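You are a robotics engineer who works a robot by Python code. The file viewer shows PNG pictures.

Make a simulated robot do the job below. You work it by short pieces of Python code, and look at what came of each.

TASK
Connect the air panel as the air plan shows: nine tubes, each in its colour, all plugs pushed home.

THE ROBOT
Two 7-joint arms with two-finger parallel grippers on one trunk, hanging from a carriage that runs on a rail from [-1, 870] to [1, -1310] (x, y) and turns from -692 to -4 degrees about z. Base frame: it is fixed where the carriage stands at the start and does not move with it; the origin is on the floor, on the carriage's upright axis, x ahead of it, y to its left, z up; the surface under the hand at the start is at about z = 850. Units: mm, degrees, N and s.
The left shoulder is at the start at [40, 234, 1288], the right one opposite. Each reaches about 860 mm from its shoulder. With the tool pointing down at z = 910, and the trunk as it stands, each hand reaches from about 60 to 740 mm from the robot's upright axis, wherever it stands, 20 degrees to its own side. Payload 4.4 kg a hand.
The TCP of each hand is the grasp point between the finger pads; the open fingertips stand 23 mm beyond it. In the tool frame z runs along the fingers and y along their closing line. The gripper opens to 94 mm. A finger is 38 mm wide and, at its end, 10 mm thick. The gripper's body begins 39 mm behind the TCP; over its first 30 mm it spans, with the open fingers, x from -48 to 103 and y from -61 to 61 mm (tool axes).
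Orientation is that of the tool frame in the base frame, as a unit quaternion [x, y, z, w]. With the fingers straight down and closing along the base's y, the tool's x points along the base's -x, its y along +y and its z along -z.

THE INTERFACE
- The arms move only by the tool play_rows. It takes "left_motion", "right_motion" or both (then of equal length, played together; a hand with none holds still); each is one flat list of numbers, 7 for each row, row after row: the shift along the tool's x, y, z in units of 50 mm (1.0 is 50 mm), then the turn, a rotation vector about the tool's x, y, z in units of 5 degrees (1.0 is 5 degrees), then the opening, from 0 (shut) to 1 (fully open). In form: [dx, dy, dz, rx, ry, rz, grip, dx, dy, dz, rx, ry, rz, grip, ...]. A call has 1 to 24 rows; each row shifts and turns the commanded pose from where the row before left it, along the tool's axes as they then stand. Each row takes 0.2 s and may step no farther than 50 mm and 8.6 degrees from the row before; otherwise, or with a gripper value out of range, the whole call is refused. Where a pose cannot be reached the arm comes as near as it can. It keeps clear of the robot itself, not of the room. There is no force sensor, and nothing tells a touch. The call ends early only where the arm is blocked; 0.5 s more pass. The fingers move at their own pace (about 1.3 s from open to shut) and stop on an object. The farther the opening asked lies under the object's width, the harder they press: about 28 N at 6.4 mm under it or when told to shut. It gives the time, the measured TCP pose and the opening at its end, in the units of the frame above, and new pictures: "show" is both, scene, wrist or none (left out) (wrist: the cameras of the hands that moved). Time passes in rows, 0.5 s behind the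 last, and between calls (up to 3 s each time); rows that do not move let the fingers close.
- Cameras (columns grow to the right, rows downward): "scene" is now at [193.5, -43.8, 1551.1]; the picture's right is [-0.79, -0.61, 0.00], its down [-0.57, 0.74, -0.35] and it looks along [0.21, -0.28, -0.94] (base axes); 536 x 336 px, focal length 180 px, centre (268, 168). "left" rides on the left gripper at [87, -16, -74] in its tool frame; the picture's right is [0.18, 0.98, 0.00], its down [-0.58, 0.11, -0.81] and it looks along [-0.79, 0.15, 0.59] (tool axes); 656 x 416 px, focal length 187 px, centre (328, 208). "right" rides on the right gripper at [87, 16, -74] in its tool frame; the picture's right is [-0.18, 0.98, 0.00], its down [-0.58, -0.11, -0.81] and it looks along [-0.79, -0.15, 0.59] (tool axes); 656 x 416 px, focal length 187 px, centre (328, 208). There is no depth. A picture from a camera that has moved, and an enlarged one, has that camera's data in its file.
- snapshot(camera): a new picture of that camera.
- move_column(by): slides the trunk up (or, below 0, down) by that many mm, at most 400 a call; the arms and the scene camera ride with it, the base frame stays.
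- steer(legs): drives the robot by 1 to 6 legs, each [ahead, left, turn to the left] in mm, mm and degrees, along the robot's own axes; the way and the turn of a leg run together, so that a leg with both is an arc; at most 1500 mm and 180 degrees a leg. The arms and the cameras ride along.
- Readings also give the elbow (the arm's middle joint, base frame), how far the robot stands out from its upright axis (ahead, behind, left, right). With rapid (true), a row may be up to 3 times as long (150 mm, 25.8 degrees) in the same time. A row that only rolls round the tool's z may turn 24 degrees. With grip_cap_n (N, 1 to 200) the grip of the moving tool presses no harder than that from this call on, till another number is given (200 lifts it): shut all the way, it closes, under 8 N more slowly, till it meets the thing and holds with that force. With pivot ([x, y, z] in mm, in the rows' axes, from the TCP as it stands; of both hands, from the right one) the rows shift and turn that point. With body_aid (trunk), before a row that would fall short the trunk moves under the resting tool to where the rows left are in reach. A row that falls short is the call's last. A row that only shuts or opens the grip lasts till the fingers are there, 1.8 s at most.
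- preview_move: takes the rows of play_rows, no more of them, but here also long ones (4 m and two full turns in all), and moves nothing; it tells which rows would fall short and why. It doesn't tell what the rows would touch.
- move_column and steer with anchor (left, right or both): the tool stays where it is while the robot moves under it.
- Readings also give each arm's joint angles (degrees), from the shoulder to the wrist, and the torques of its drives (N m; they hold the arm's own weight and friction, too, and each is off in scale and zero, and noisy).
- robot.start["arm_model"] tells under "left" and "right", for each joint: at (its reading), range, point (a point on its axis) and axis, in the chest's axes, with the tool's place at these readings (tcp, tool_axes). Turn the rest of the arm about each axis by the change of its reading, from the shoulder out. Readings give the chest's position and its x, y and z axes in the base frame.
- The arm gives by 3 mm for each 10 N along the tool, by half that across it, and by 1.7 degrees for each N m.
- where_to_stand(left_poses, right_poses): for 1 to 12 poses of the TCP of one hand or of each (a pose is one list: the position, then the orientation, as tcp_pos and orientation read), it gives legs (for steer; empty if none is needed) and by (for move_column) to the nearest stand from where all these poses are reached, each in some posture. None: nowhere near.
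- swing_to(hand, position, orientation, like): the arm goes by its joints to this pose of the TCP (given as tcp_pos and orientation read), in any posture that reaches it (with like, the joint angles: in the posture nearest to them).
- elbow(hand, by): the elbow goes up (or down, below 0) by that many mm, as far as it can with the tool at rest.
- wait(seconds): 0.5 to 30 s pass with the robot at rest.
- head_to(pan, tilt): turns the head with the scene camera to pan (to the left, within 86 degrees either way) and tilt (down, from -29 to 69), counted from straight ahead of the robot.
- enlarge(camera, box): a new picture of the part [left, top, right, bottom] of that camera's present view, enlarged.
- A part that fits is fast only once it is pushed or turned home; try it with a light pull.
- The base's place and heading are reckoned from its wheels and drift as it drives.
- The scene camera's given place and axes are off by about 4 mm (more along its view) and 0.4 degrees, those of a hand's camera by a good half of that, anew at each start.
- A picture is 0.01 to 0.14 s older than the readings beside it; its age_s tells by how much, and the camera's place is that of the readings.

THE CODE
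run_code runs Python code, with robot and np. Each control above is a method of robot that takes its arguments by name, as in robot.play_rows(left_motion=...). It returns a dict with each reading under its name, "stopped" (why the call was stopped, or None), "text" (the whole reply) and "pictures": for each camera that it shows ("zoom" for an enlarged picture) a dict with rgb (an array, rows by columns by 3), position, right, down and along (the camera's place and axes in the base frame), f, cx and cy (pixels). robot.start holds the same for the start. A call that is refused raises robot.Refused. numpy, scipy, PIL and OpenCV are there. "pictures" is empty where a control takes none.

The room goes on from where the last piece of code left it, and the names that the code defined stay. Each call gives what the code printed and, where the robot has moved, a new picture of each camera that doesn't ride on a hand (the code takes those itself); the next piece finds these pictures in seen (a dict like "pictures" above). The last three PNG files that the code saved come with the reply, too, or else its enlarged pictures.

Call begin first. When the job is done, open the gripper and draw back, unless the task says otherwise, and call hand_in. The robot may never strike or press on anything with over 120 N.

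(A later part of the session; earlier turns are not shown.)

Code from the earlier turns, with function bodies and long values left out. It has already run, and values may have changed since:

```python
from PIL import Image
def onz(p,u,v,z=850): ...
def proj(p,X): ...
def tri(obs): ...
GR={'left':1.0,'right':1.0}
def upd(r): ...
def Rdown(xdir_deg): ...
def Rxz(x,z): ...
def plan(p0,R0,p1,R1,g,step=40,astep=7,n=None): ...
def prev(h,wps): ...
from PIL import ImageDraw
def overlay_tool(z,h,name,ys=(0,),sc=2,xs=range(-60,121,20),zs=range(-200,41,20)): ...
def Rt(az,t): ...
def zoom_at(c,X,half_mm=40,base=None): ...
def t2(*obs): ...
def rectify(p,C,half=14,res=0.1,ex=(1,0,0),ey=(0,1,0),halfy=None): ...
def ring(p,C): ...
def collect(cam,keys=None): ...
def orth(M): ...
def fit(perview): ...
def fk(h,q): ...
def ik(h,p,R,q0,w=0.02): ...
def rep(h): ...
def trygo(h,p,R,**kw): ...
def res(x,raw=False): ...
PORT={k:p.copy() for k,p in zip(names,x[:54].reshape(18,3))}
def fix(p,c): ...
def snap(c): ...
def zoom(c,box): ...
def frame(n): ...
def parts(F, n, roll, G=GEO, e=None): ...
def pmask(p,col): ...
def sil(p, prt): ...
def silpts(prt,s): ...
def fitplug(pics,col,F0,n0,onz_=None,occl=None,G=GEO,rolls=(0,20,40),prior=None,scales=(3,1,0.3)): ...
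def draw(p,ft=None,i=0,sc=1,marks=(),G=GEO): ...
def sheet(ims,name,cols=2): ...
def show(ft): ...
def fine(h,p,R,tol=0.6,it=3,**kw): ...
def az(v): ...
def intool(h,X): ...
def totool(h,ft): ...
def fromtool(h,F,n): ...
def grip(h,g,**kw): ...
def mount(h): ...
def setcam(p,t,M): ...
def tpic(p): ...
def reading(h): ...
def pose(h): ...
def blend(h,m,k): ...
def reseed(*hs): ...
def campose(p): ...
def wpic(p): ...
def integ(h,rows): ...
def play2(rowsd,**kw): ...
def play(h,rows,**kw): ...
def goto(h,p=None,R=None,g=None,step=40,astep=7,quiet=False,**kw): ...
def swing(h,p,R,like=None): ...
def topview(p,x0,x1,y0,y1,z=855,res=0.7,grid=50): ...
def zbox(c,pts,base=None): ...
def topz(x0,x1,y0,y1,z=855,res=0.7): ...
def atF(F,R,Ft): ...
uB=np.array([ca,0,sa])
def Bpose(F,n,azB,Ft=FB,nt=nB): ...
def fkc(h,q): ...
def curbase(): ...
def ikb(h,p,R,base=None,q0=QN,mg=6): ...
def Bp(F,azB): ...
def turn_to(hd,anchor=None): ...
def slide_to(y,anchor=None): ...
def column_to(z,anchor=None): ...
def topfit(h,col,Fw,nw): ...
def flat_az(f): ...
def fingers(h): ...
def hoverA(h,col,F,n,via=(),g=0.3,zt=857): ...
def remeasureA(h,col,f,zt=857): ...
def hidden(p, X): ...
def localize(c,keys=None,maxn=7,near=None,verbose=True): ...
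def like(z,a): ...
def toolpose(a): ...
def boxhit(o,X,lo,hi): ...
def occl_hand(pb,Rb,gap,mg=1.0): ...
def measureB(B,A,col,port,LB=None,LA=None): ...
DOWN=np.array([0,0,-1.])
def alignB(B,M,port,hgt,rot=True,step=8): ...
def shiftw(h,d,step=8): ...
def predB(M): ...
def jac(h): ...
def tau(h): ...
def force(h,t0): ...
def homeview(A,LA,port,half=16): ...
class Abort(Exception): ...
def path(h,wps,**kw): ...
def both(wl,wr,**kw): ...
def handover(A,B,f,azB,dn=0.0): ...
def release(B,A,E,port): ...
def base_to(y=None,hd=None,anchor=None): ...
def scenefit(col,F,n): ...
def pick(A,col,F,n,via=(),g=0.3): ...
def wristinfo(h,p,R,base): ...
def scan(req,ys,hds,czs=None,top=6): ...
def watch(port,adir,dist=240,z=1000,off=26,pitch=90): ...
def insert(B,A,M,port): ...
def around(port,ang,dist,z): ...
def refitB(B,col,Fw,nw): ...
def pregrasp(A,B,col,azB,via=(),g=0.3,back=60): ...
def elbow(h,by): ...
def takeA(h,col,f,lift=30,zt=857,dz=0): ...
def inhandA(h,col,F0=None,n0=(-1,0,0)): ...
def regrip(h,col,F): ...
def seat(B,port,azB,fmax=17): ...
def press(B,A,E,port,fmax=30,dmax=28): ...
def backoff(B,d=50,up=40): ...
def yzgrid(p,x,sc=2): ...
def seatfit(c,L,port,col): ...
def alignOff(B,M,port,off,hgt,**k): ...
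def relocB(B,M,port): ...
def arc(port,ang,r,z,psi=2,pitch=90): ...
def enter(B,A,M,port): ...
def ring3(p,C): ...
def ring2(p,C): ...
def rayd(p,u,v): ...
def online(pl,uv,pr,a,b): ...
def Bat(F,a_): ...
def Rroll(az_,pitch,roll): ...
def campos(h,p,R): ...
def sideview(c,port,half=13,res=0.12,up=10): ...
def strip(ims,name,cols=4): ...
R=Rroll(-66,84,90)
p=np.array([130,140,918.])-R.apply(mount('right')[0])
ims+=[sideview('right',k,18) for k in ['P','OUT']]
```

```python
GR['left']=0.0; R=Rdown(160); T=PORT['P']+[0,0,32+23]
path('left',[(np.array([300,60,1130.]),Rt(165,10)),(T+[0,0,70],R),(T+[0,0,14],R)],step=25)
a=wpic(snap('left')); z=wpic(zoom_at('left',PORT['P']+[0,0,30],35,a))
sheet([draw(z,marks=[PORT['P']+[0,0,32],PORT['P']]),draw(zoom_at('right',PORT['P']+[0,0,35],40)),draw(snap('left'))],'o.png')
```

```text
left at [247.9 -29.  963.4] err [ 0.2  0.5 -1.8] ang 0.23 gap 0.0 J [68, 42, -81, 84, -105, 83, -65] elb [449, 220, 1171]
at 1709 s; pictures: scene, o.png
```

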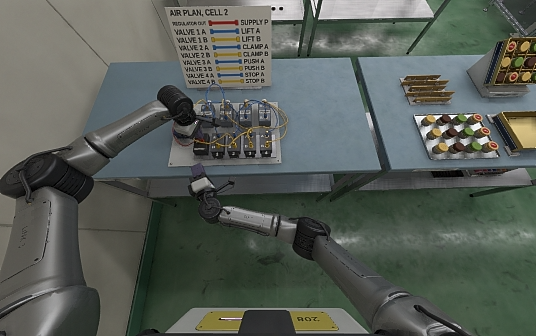

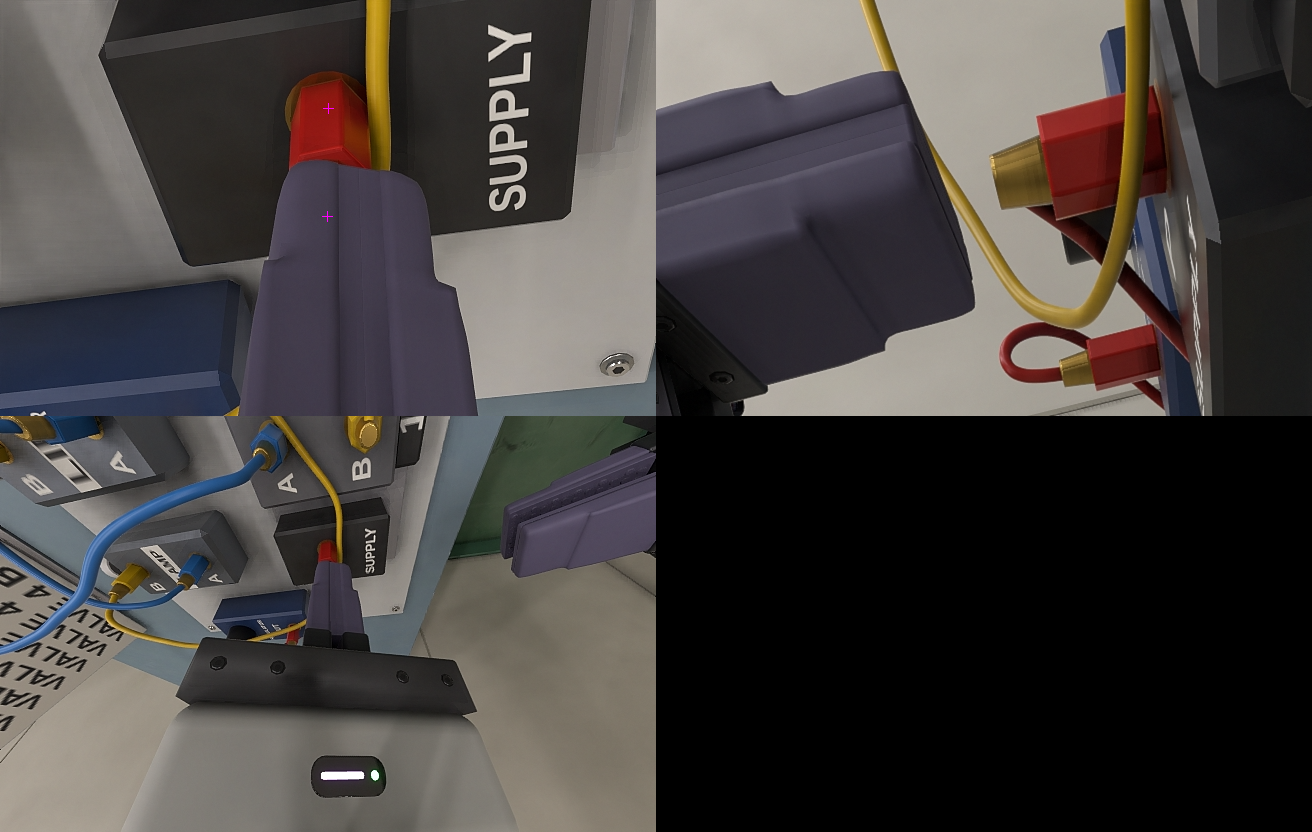

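```python
before=sideview('right','P',12,0.06,6)
shiftw('left',[0,0,-4],step=2); t0=tau('left'); z0=reading('left')[0][2]; log=[]
for i in range(12):
    shiftw('left',[0,0,-2],step=2); F=force('left',t0); log.append((float(round(reading('left')[0][2]-z0,1)),float(round(F[2],1))))
    if F[2]>17: break
print(log,F.round(1)); during=sideview('right','P',12,0.06,6)
shiftw('left',[0,0,12],step=3); reseed('left'); shiftw('left',[0,0,40],step=15)
upd(robot.wait(seconds=3))
after=sideview('right','P',12,0.06,6)
strip([before,during,after],'o.png',3)
```

```text
[(-2.1, -0.3), (-3.5, -0.9), (-6.8, -1.3), (-7.3, 0.2), (-7.1, 5.6), (-7.5, 7.6), (-7.6, 12.1), (-7.6, 16.5), (-7.6, 20.5)] [-0.3  7.3 20.5]
at 1719 s; pictures: scene, o.png
```

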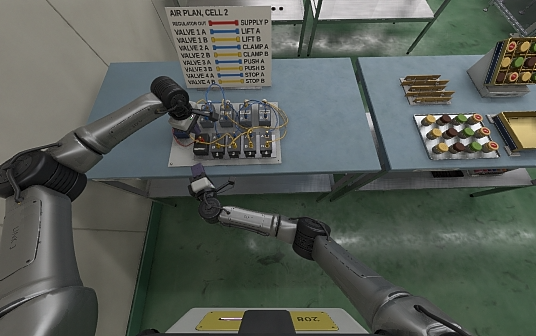

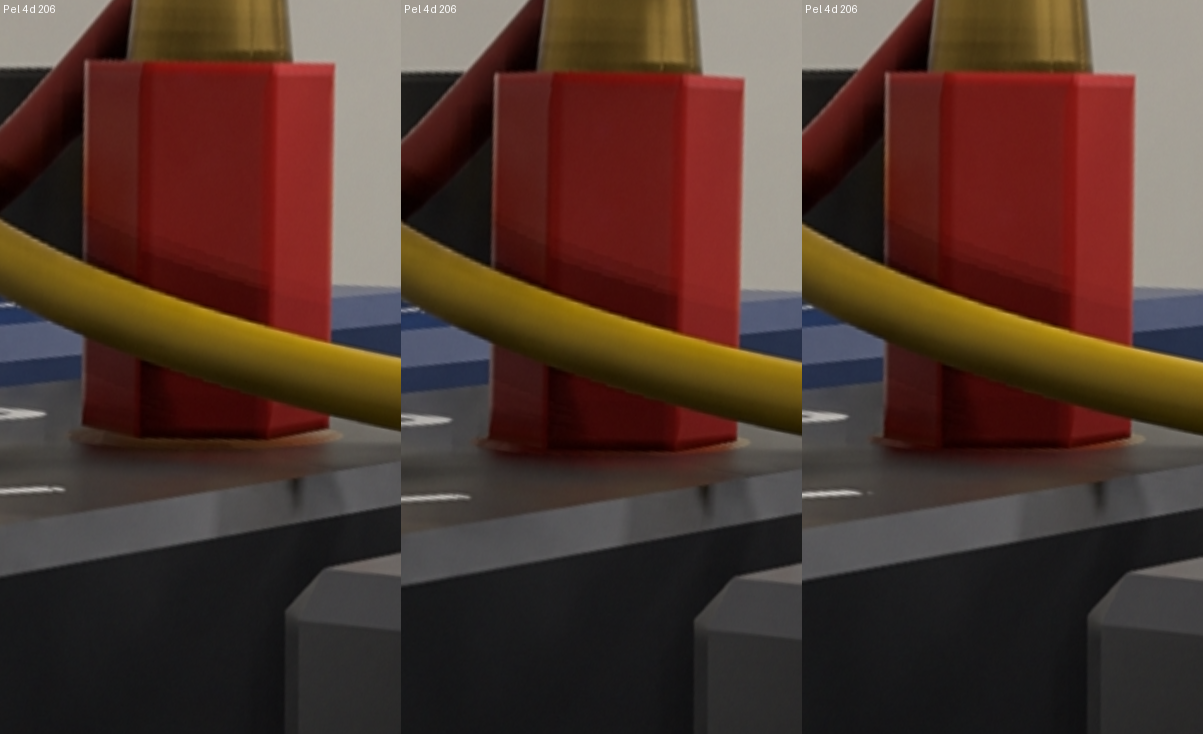

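```python
path('left',[(np.array([300,60,1130.]),Rt(165,10)),(np.array([400,180,1190.]),Rt(165,25))],step=40)
def baseview(c,port,half=11,hy=6,res=0.06):
    a=wpic(snap(c)); X=PORT[port]+[0,0,2.]; u=proj(a,X)
    if not(5<u[0]<650 and 8<u[1]<410): return Image.new('RGB',(int(2*half/res)+1,int(2*hy/res)+1))
    z=like(zoom_at(c,X,14,a),a); v=X-a['position']; v/=np.linalg.norm(v); ex=np.cross(v,[0,0,1.]); ex/=np.linalg.norm(ex); ey=np.cross(v,ex)
    im,_,_=rectify(z,X,half,res,ex,ey,hy); im=Image.fromarray(np.clip(im*1.5,0,255).astype(np.uint8)); ImageDraw.Draw(im).text((3,3),port+' d %d'%np.linalg.norm(X-a['position']),fill='white'); return im
def camto(c3,az_):
    R=Rroll(az_,84,90); return (np.array(c3,float)-R.apply(mount('right')[0]),R)
ims=[baseview('right',k) for k in ['P','OUT']]
path('right',[camto([80,140,920],-80)],step=25); ims+=[baseview('right',k) for k in ['1B','1A','2B','CA','LA']]
path('right',[camto([-20,140,920],-80)],step=25); ims+=[baseview('right',k) for k in ['3B','3A','2A','1A','SA']]
path('right',[camto([-120,140,920],-76)],step=25); ims+=[baseview('right',k) for k in ['4B','4A','PA','SA']]
strip(ims,'o.png',4)
```

```text
left at [ 399.8  179.1 1190. ] err [-0.2 -0.9  0. ] ang 0.59 gap 0.0 J [73, 87, -62, 116, -62, 92, -71] elb [604, 453, 1275]
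right at [177.6  86.3 928.1] err [0.3 0.9 0. ] ang 0.27 gap 9.2 J [25, -8, -72, 78, -59, -62, -8] elb [-155, 361, 949]
right at [ 78.7  87.1 927.2] err [ 1.4  1.7 -0.9] ang 0.28 gap 9.2 J [23, 5, -70, 94, -55, -60, -11] elb [-251, 367, 935]
right at [-18.9  92.1 926.6] err [ 0.2 -0.2 -1.5] ang 0.14 gap 9.2 J [22, 22, -68, 107, -51, -54, -9] elb [-356, 386, 946]
at 1725 s; pictures: scene, o.png
```

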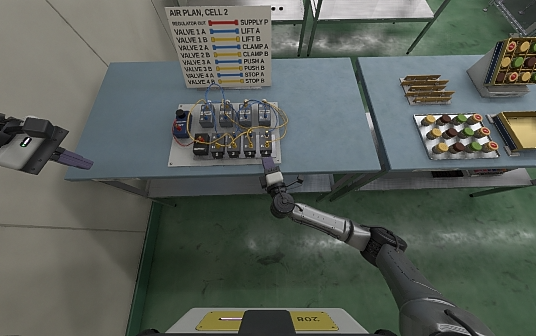

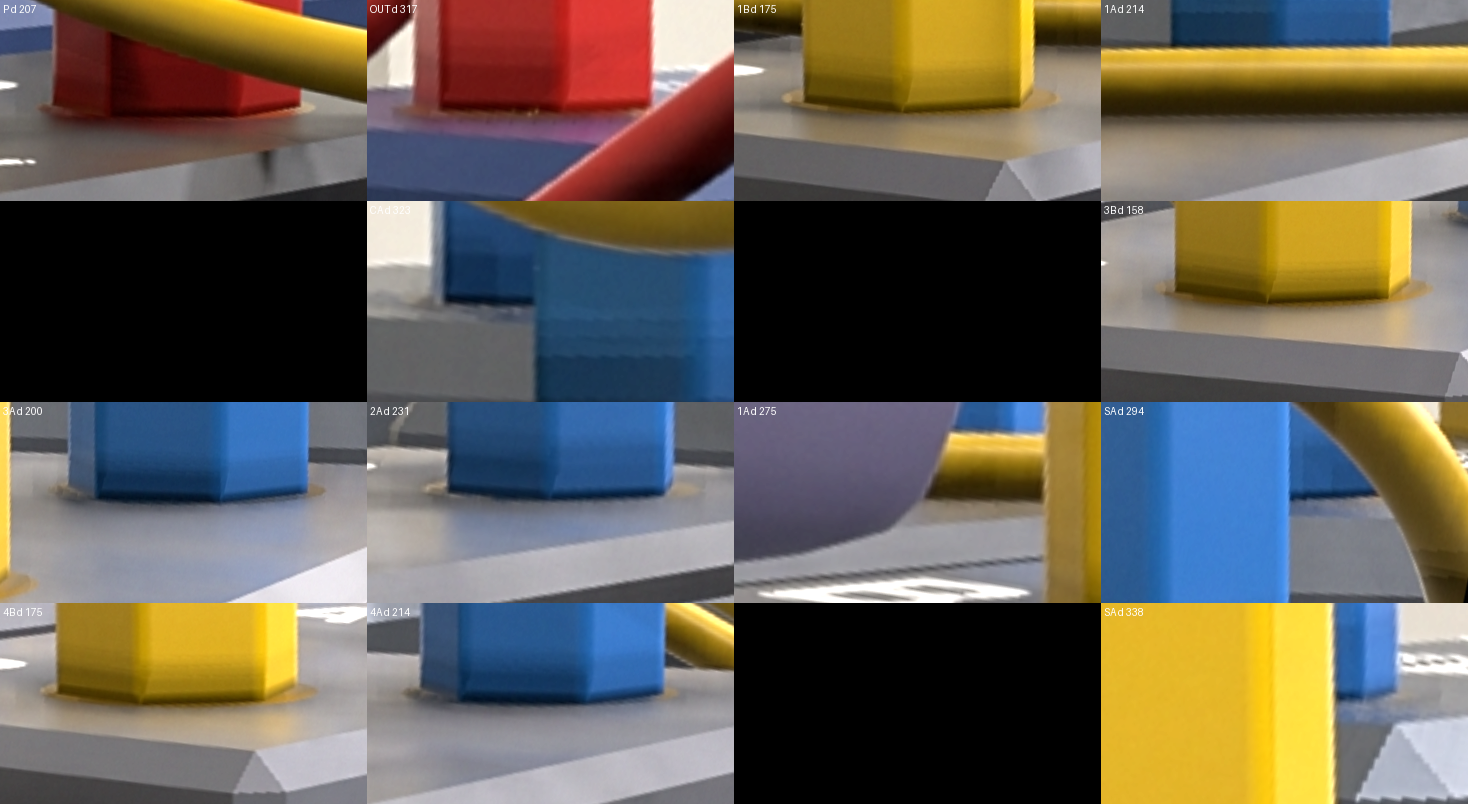

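```python
path('right',[camto([60,150,960],-72)],step=25); ims=[baseview('right',k) for k in ['1A','2B']]
base_to(None,-72,anchor='both')
path('right',[camto([270,125,918],-84)],step=25); ims+=[baseview('right',k) for k in ['OUT']]
path('right',[camto([200,130,918],-80)],step=25); ims+=[baseview('right',k) for k in ['OUT']]
strip(ims,'o.png',2)
```

```text
right at [164.9 109.6 967.5] err [ 0.9  0.1 -0.6] ang 0.23 gap 9.2 J [25, -2, -73, 93, -51, -60, -17] elb [-194, 356, 947]
turn [ 558.4  -72.  1276.4] None [400.3, 179.0, 1190.5] [164.8, 109.9, 967.6]
NOT REACHABLE right right hand would fall short: row 1 (row 1: joint 2 at its end (1 is at the shoulder); short by 9.0 mm and 1.0 degrees; the last pose is in reach with the trunk moved by -100.0 mm; with body_aid the robot looks for a place from which the rows are in reach)
Traceback (most recent call last):
  File "code242", line 3, in <module>
    path('right',[camto([270,125,918],-84)],step=25); ims+=[baseview('right',k) for k in ['OUT']]
    ~~~~^^^^^^^^^^^^^^^^^^^^^^^^^^^^^^^^^^^^^^^^^^^^
  File "code58", line 5, in path
    if not _path(h,wps,**kw): raise Abort('path '+h)
                              ^^^^^^^^^^^^^^^^^^^^^^
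Abort: path right
at 1731 s; pictures: scene, 3644_zoom.png
```

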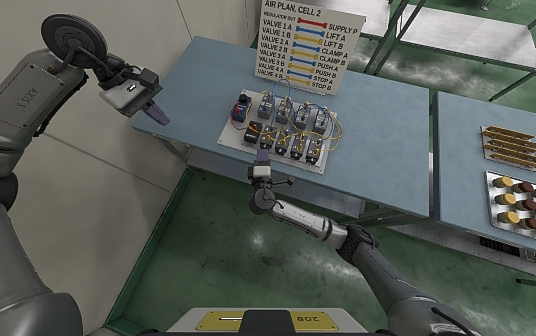

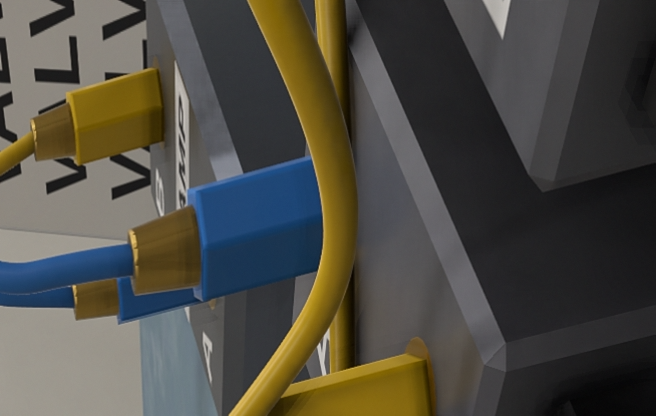

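```python
path('right',[camto([225,128,918],-76)],step=25); ims=[baseview('right','OUT',res=0.04),baseview('right','P',res=0.04)]
strip(ims,'o.png',2)
path('right',[camto([110,140,918],-84)],step=25)
strip([sideview('right',k,14,0.08) for k in ['1B','1A','P']],'o2.png',3)
```

```text
right at [325.2  80.7 926.3] err [-0.7  0.4  0.2] ang 0.15 gap 9.2 J [32, -14, -66, 61, -59, -68, 0] elb [-33, 297, 983]
right at [202.6  78.1 925.8] err [-0.7 -0.6 -0.3] ang 0.22 gap 9.2 J [24, 0, -64, 85, -60, -77, -6] elb [-138, 295, 941]
at 1734 s; pictures: scene, o.png, o2.png
```

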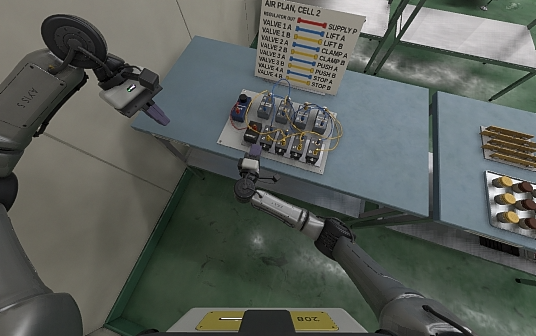

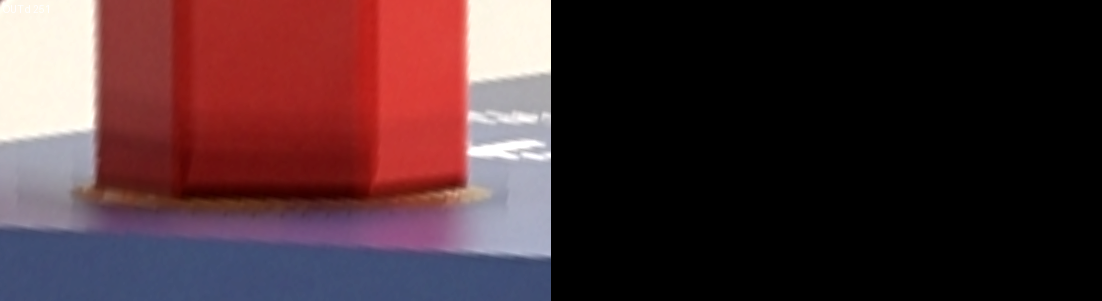

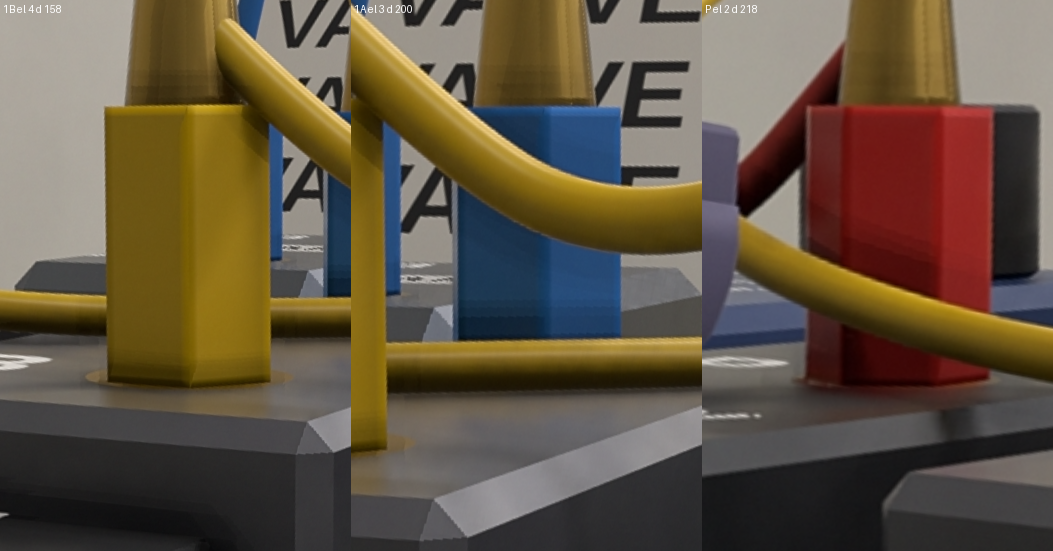

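```python
path('right',[camto([215,140,918],-76)],step=25)
GR['left']=0.3
path('left',[(np.array([400,30,1120.]),Rt(200,15)),(np.array([385,-20,1040.]),Rt(245,25))],step=30)
zl=wpic(zoom_at('left',PORT['OUT']+[0,0,30],70,wpic(snap('left')))); zr=wpic(zoom_at('right',PORT['OUT']+[0,0,30],50,wpic(snap('right'))))
sheet([draw(zl,marks=[PORT['OUT'],PORT['OUT']+[0,0,32]]),draw(zr,marks=[PORT['OUT'],PORT['OUT']+[0,0,32],PORT['OUT']+[0,0,60]]),draw(snap('left')),topz(200,450,-230,40,z=930,res=0.65)],'o.png')
```

```text
right at [315.6  91.9 925.3] err [-0.3 -0.4 -0.8] ang 0.22 gap 9.2 J [31, -13, -67, 64, -60, -69, -1] elb [-42, 298, 976]
left at [ 382.2  -18.6 1039.3] err [-2.8  1.4 -0.7] ang 0.21 gap 27.8 J [71, 34, -73, 78, -105, 67, -2] elb [513, 355, 1182]
at 1739 s; pictures: scene, o.png
```

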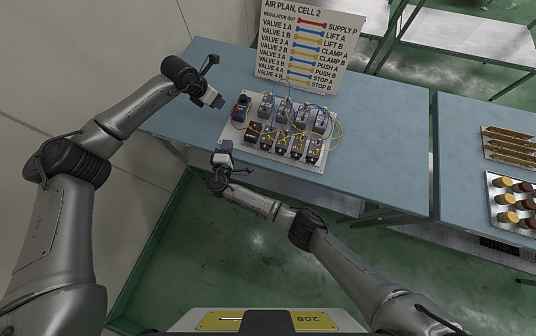

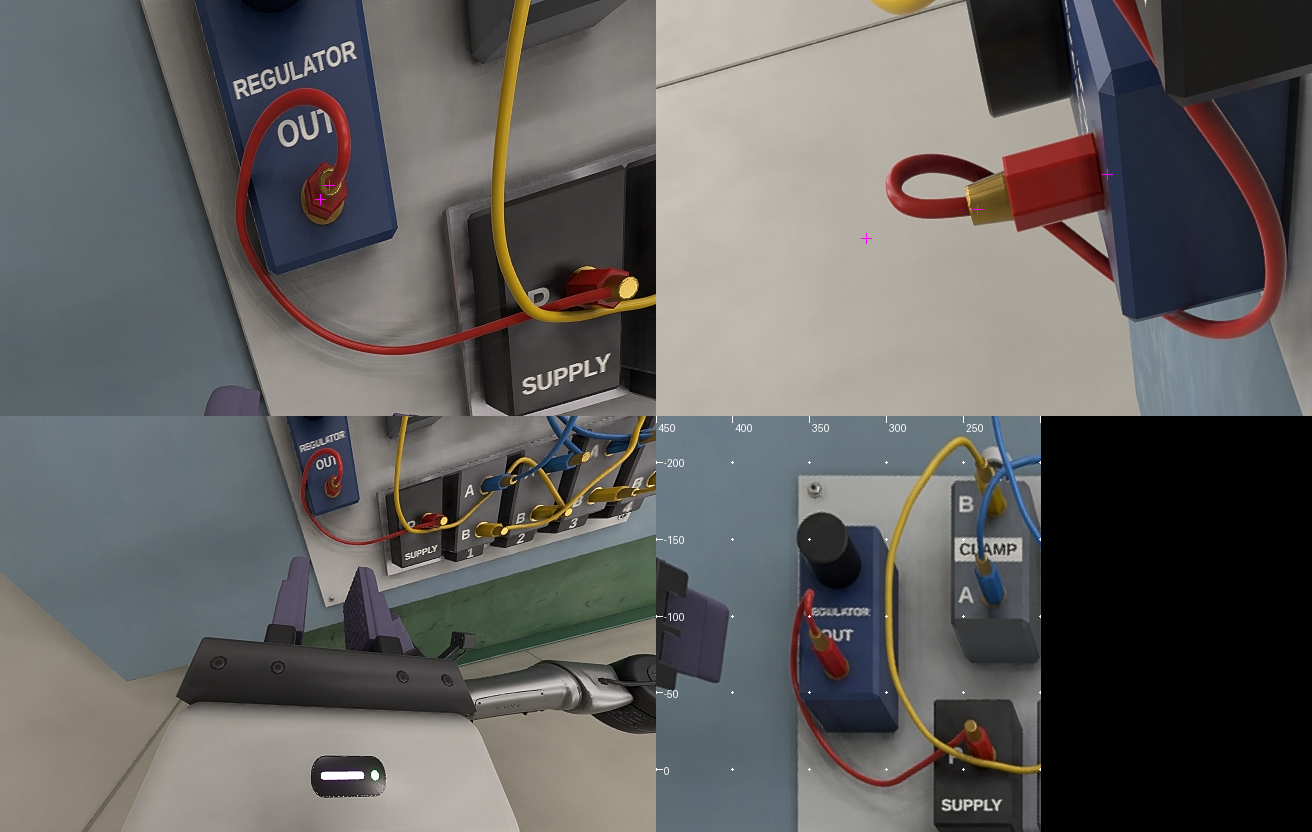

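```python
azB=-108; Fp=PORT['OUT']+[0,0,3]; pB,RB=Bp(Fp,azB); uW=RB.apply(uB); GR['left']=0.24
path('left',[(pB-uW*50+[0,0,45],RB),(pB-uW*38+[0,0,8],RB)],step=15)
b=snap('left'); blend('left',campose(b),0.4)
f,b=refitB('left','red',PORT['OUT'].copy(),DOWN.astype(float))
off=f['F']-PORT['OUT']; off[2]=0; print(off)
sheet([draw(b,f),draw(snap('left'))],'o.png')
```

```text
left at [360.9 -50.5 941.3] err [-0.3 -0.3  0.8] ang 0.22 gap 22.9 J [62, 29, -74, 69, -114, 48, 3] elb [478, 350, 1125]
refit {'F': array([348.95, -90.15, 896.21]), 'n': array([ 0.041,  0.01 , -0.999]), 'roll': 44.6, 'rms': 0.33, 'N': [65]} shift [ 0.6 -0.3  0. ]
[ 0.64  -0.342  0.   ]
at 1741 s; pictures: scene, o.png
```

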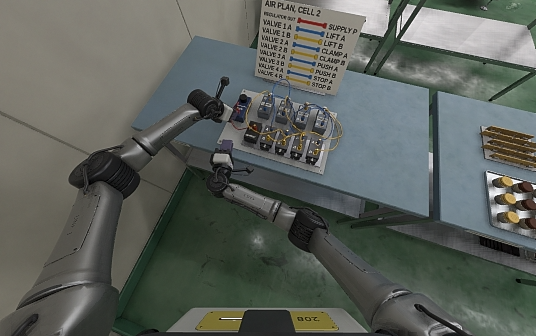

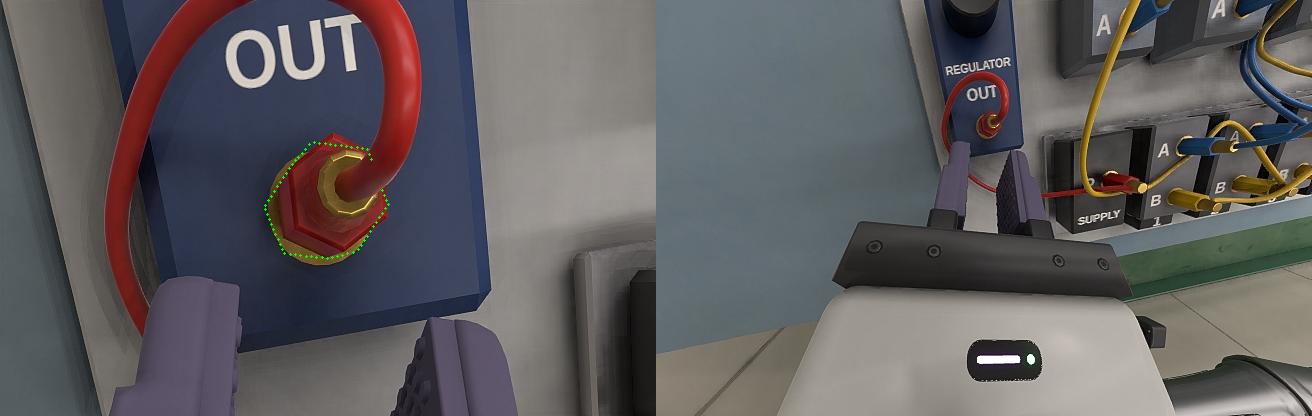

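```python
off=np.array([0,-0.5,0]); before=baseview('right','OUT',res=0.05)
path('left',[(pB+off-uW*22,RB),(pB+off,RB)],step=10)
t0=tau('left'); grip('left',0.0); z0=reading('left')[0][2]; log=[]; print(force('left',t0).round(1))
for i in range(8):
    shiftw('left',[0,0,-2],step=2); F=force('left',t0); log.append((float(round(reading('left')[0][2]-z0,1)),float(round(F[2],1))))
    if F[2]>17: break
print('seat',log); shiftw('left',[0,0,(F[2]-5)*0.27],step=2); print(force('left',t0).round(1)); reseed('left')
grip('left',0.24); backoff('left')
path('left',[(np.array([410,10,1100.]),Rt(240,30))],step=30)
after=baseview('right','OUT',res=0.05); strip([before,after],'o.png',2)
```

```text
left at [349.6 -85.7 933.2] err [0.2 1.2 0.7] ang 0.28 gap 22.9 J [63, 21, -74, 58, -112, 46, -1] elb [441, 319, 1123]
left gap 13.7 None
[ 0.1 -1.  -0.6]
seat [(0.0, 3.2), (-0.1, 7.8), (-0.3, 10.6), (-0.5, 16.3), (-0.6, 16.8), (-0.9, 21.4)]
[-1.5  3.  10.6]
STOPPED stopped in row 1 (left hand): the arm was blocked; the commanded pose is now the measured one
left gap 19.4 stopped in row 1 (left hand): the arm was blocked; the commanded pose is now the measured one
left at [364.8 -37.  967.4] err [-0.1  1.1  0.2] ang 0.19 gap 22.3 J [63, 32, -74, 75, -115, 50, 7] elb [494, 358, 1133]
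left at [ 409.1   10.4 1100.6] err [-0.9  0.4  0.6] ang 0.25 gap 22.3 J [73, 42, -69, 85, -98, 67, -8] elb [546, 391, 1202]
at 1750 s; pictures: scene, o.png
```

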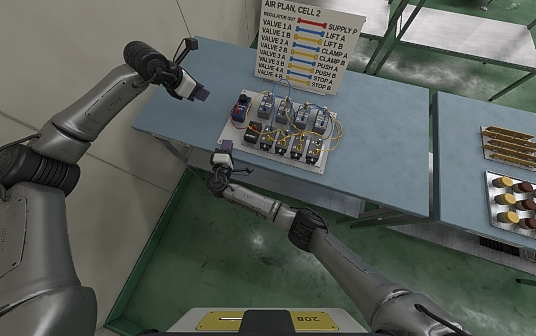

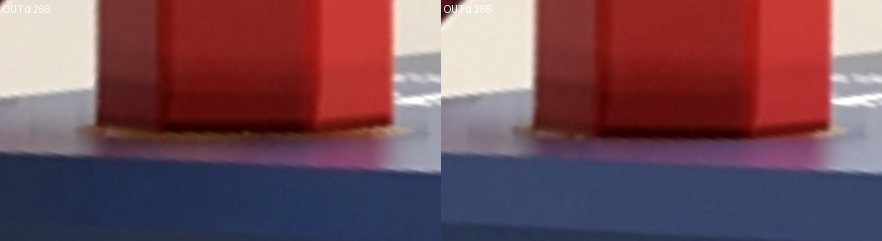

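```python
path('left',[(np.array([400,160,1190.]),Rt(175,25))],step=40)
path('right',[camto([0,150,925],-72)],step=25); b2=baseview('right','2B')
base_to(None,-92,anchor='both')
path('right',[camto([-120,190,1000],-50),(np.array([-200,230,1010.]),Rroll(-15,84,90))],step=25)
base_to(200,-105)
rep('right')
path('right',[camto([-260,-230,1000],-3),camto([-225,-215,922],-3)],step=25)
ims=[b2]+[baseview('right',k) for k in ['PA','SA','LA','CA']]
path('right',[camto([-215,-285,922],3)],step=25)
ims+=[baseview('right',k) for k in ['PB','SB','LB','CB','SA']]
strip(ims,'o.png',4)
```

```text
left at [ 401.7  160.4 1189.3] err [ 1.7  0.4 -0.7] ang 0.28 gap 22.3 J [79, 53, -65, 99, -70, 96, -63] elb [577, 447, 1244]
right at [102.8 109.4 932.2] err [-1.2 -0.1 -0.9] ang 0.54 gap 9.2 J [18, 20, -66, 108, -55, -70, -9] elb [-271, 295, 934]
turn [ 560.2  -91.9 1276.2] None [401.9, 160.7, 1189.2] [105.4, 109.2, 931.2]
right at [-200.   232.2 1010.8] err [0.  2.2 0.8] ang 0.41 gap 9.2 J [1, 65, -36, 126, -35, 27, -9] elb [-572, 509, 1102]
slide [ 197.7  -92.  1275.1] None [401.1, -202.2, 1189.5] [-198.9, -128.4, 1011.3]
turn [ 197.4 -105.1 1275.1] None [300.0, -283.5, 1189.1] [-268.7, -75.4, 1011.1]
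right [-268.7, -75.4, 1011.1] [-0.382, 0.639, -0.574, 0.341] J [1.2, 65.5, -36.2, 126.7, -35.6, 27.9, -9.3] elb [-566.8, 278.4, 1106.9] gap 9.2 stop None
right at [-148.1 -132.4  930.5] err [1.8 0.  0.4] ang 0.39 gap 9.2 J [23, 40, -57, 104, -51, 49, -3] elb [-488, 146, 1004]
right at [-151.2 -195.9  930.9] err [-2.3 -0.9  0.8] ang 0.15 gap 9.2 J [32, 32, -58, 89, -49, 61, -4] elb [-460, 79, 1007]
at 1771 s; pictures: scene, o.png
```

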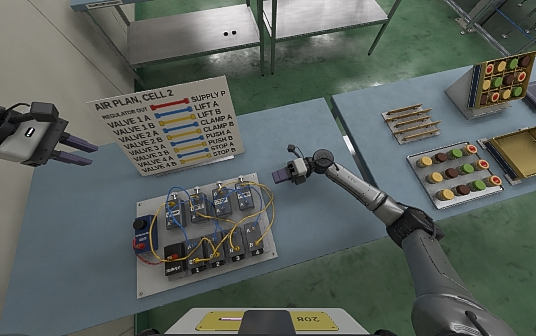

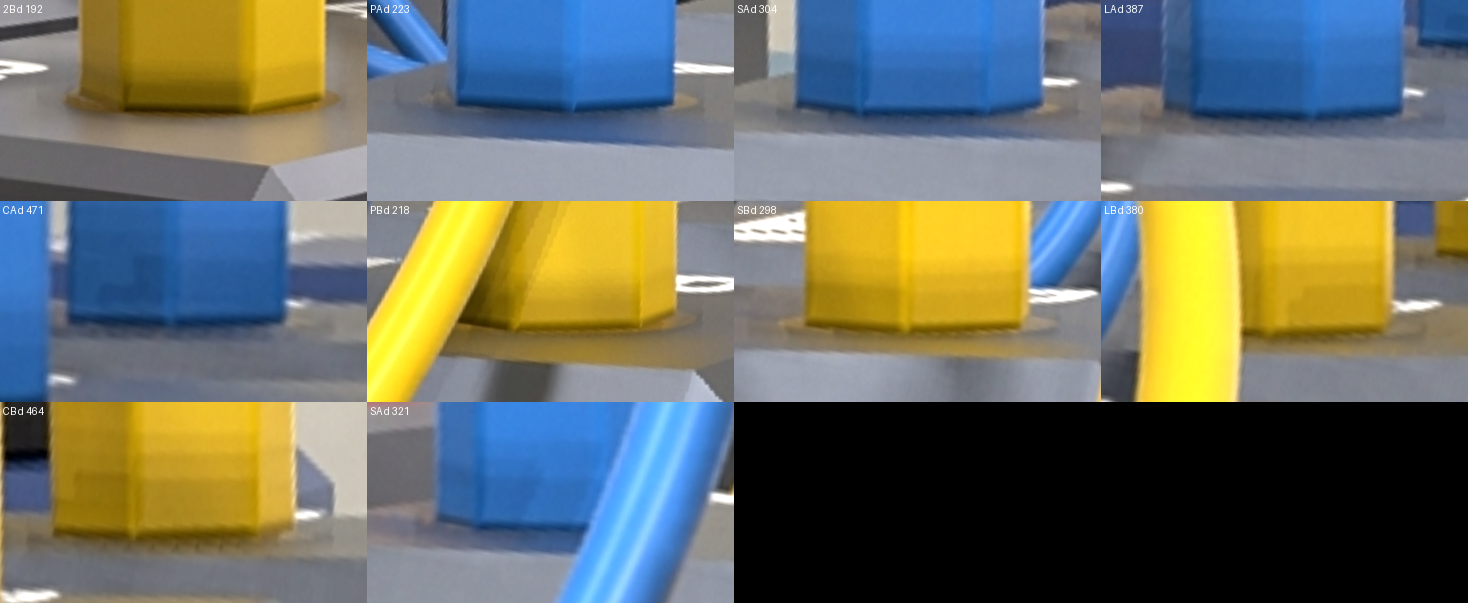

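```python
path('right',[(np.array([-220,-170,1030.]),Rroll(0,84,90)),(np.array([-280,-150,1120.]),Rroll(0,75,0))],step=30)
grip('right',1.0); grip('left',1.0)
z1=zoom_at('scene',[150,-110,920],165); z2=zoom_at('scene',[158,-430,985],170)
draw(z1,sc=2).save('o.png'); draw(z2,sc=2).save('o2.png')
base_to(480,-90)
upd(robot.wait(seconds=5)); rep('left'); rep('right')
topz(-150,420,-330,100,z=910,res=0.5).save('t.png')
```

```text
right at [-279.1 -150.6 1121.7] err [ 0.9 -0.6  1.7] ang 0.42 gap 9.2 J [30, 49, -29, 114, -53, 72, -63] elb [-541, 142, 1069]
right gap 93.8 None
left gap 94.2 None
slide [ 478.4 -105.1 1276. ] None [299.4, -1.2, 1189.4] [-279.4, 130.7, 1118.8]
turn [ 478.1  -89.9 1276. ] None [414.6, 92.6, 1188.4] [-178.8, 68.7, 1120.2]
left [414.5, 92.8, 1188.4] [0.026, 0.976, 0.005, -0.216] J [71.5, 86.4, -60.3, 114.6, -64.0, 89.5, -62.9] elb [606.7, 385.5, 1272.5] gap 94.2 stop None
right [-178.9, 68.7, 1120.2] [0.787, 0.106, 0.602, -0.082] J [30.4, 49.5, -29.8, 114.0, -52.9, 73.0, -63.8] elb [-510.8, 286.6, 1068.6] gap 93.8 stop None
at 1787 s; pictures: scene, o.png, o2.png, t.png
```

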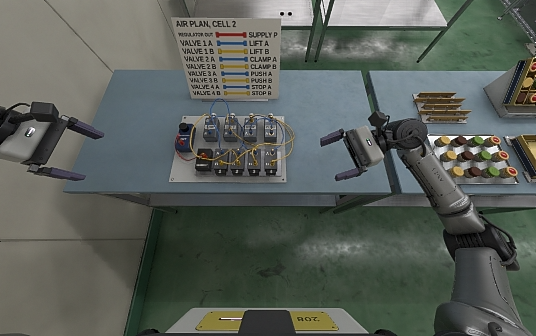

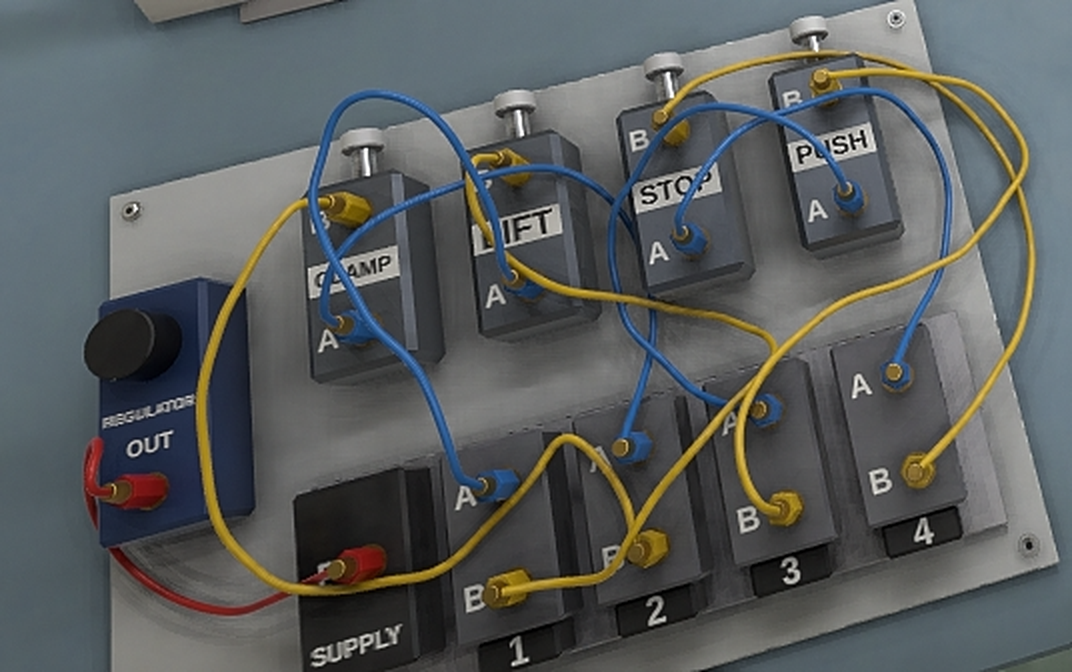

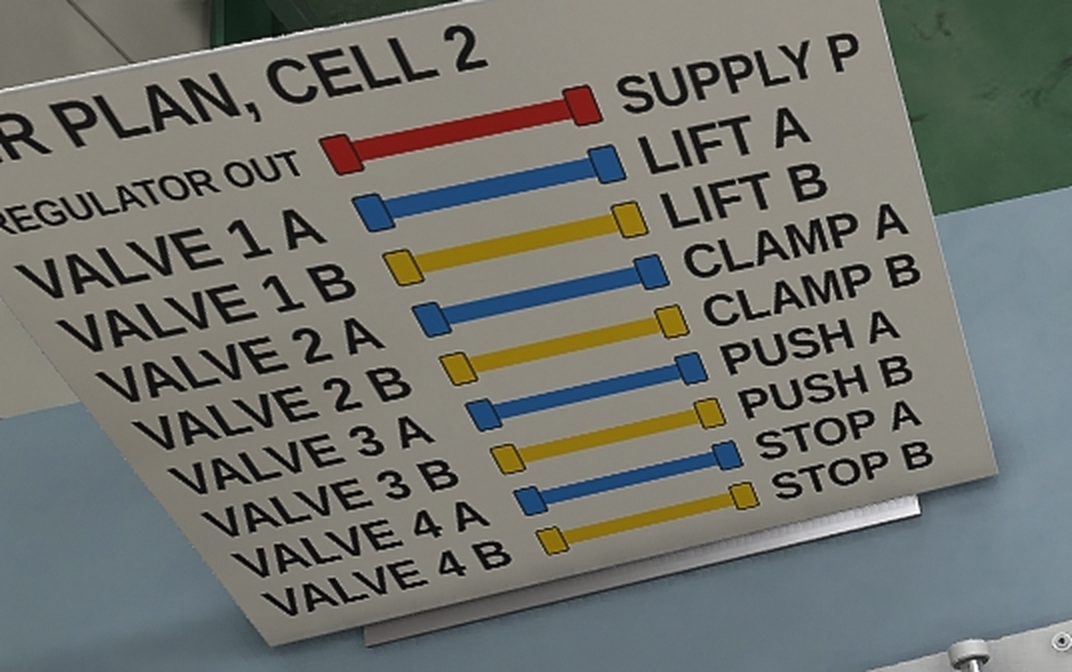

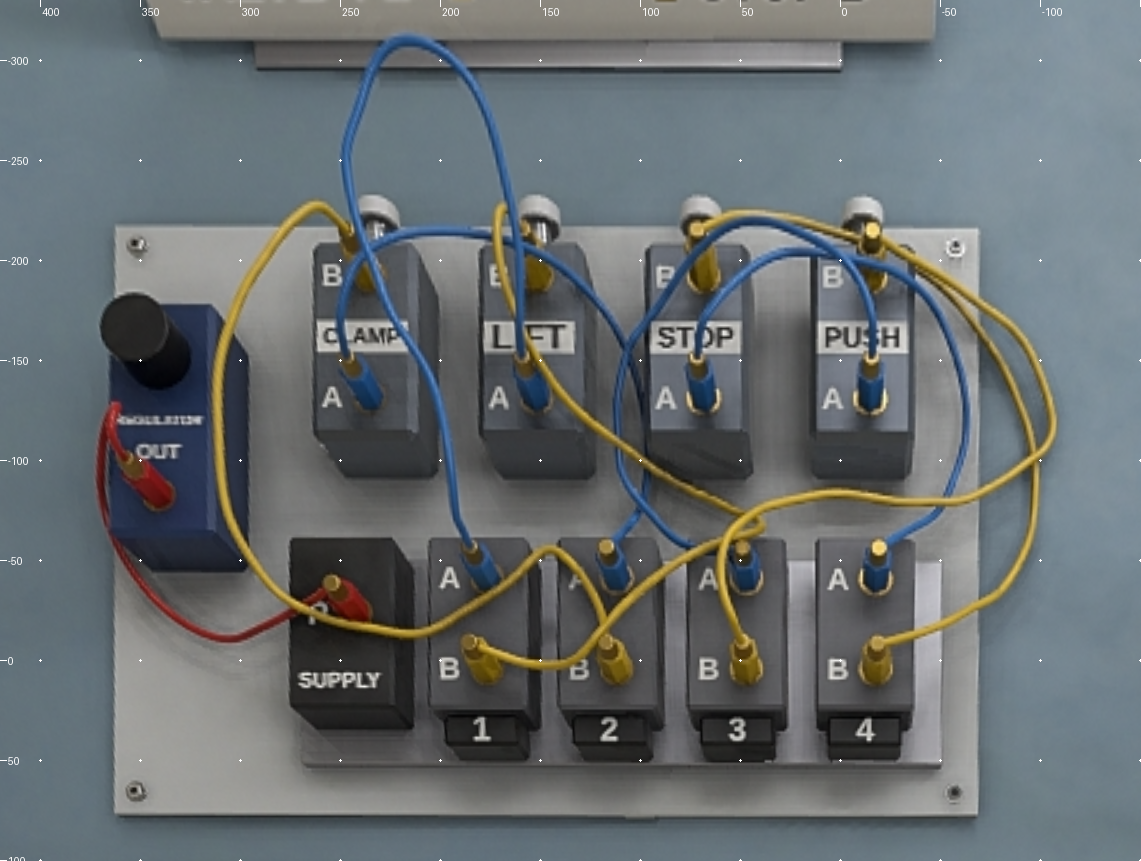

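Request:
hand_in()

```text
Handed in.
```

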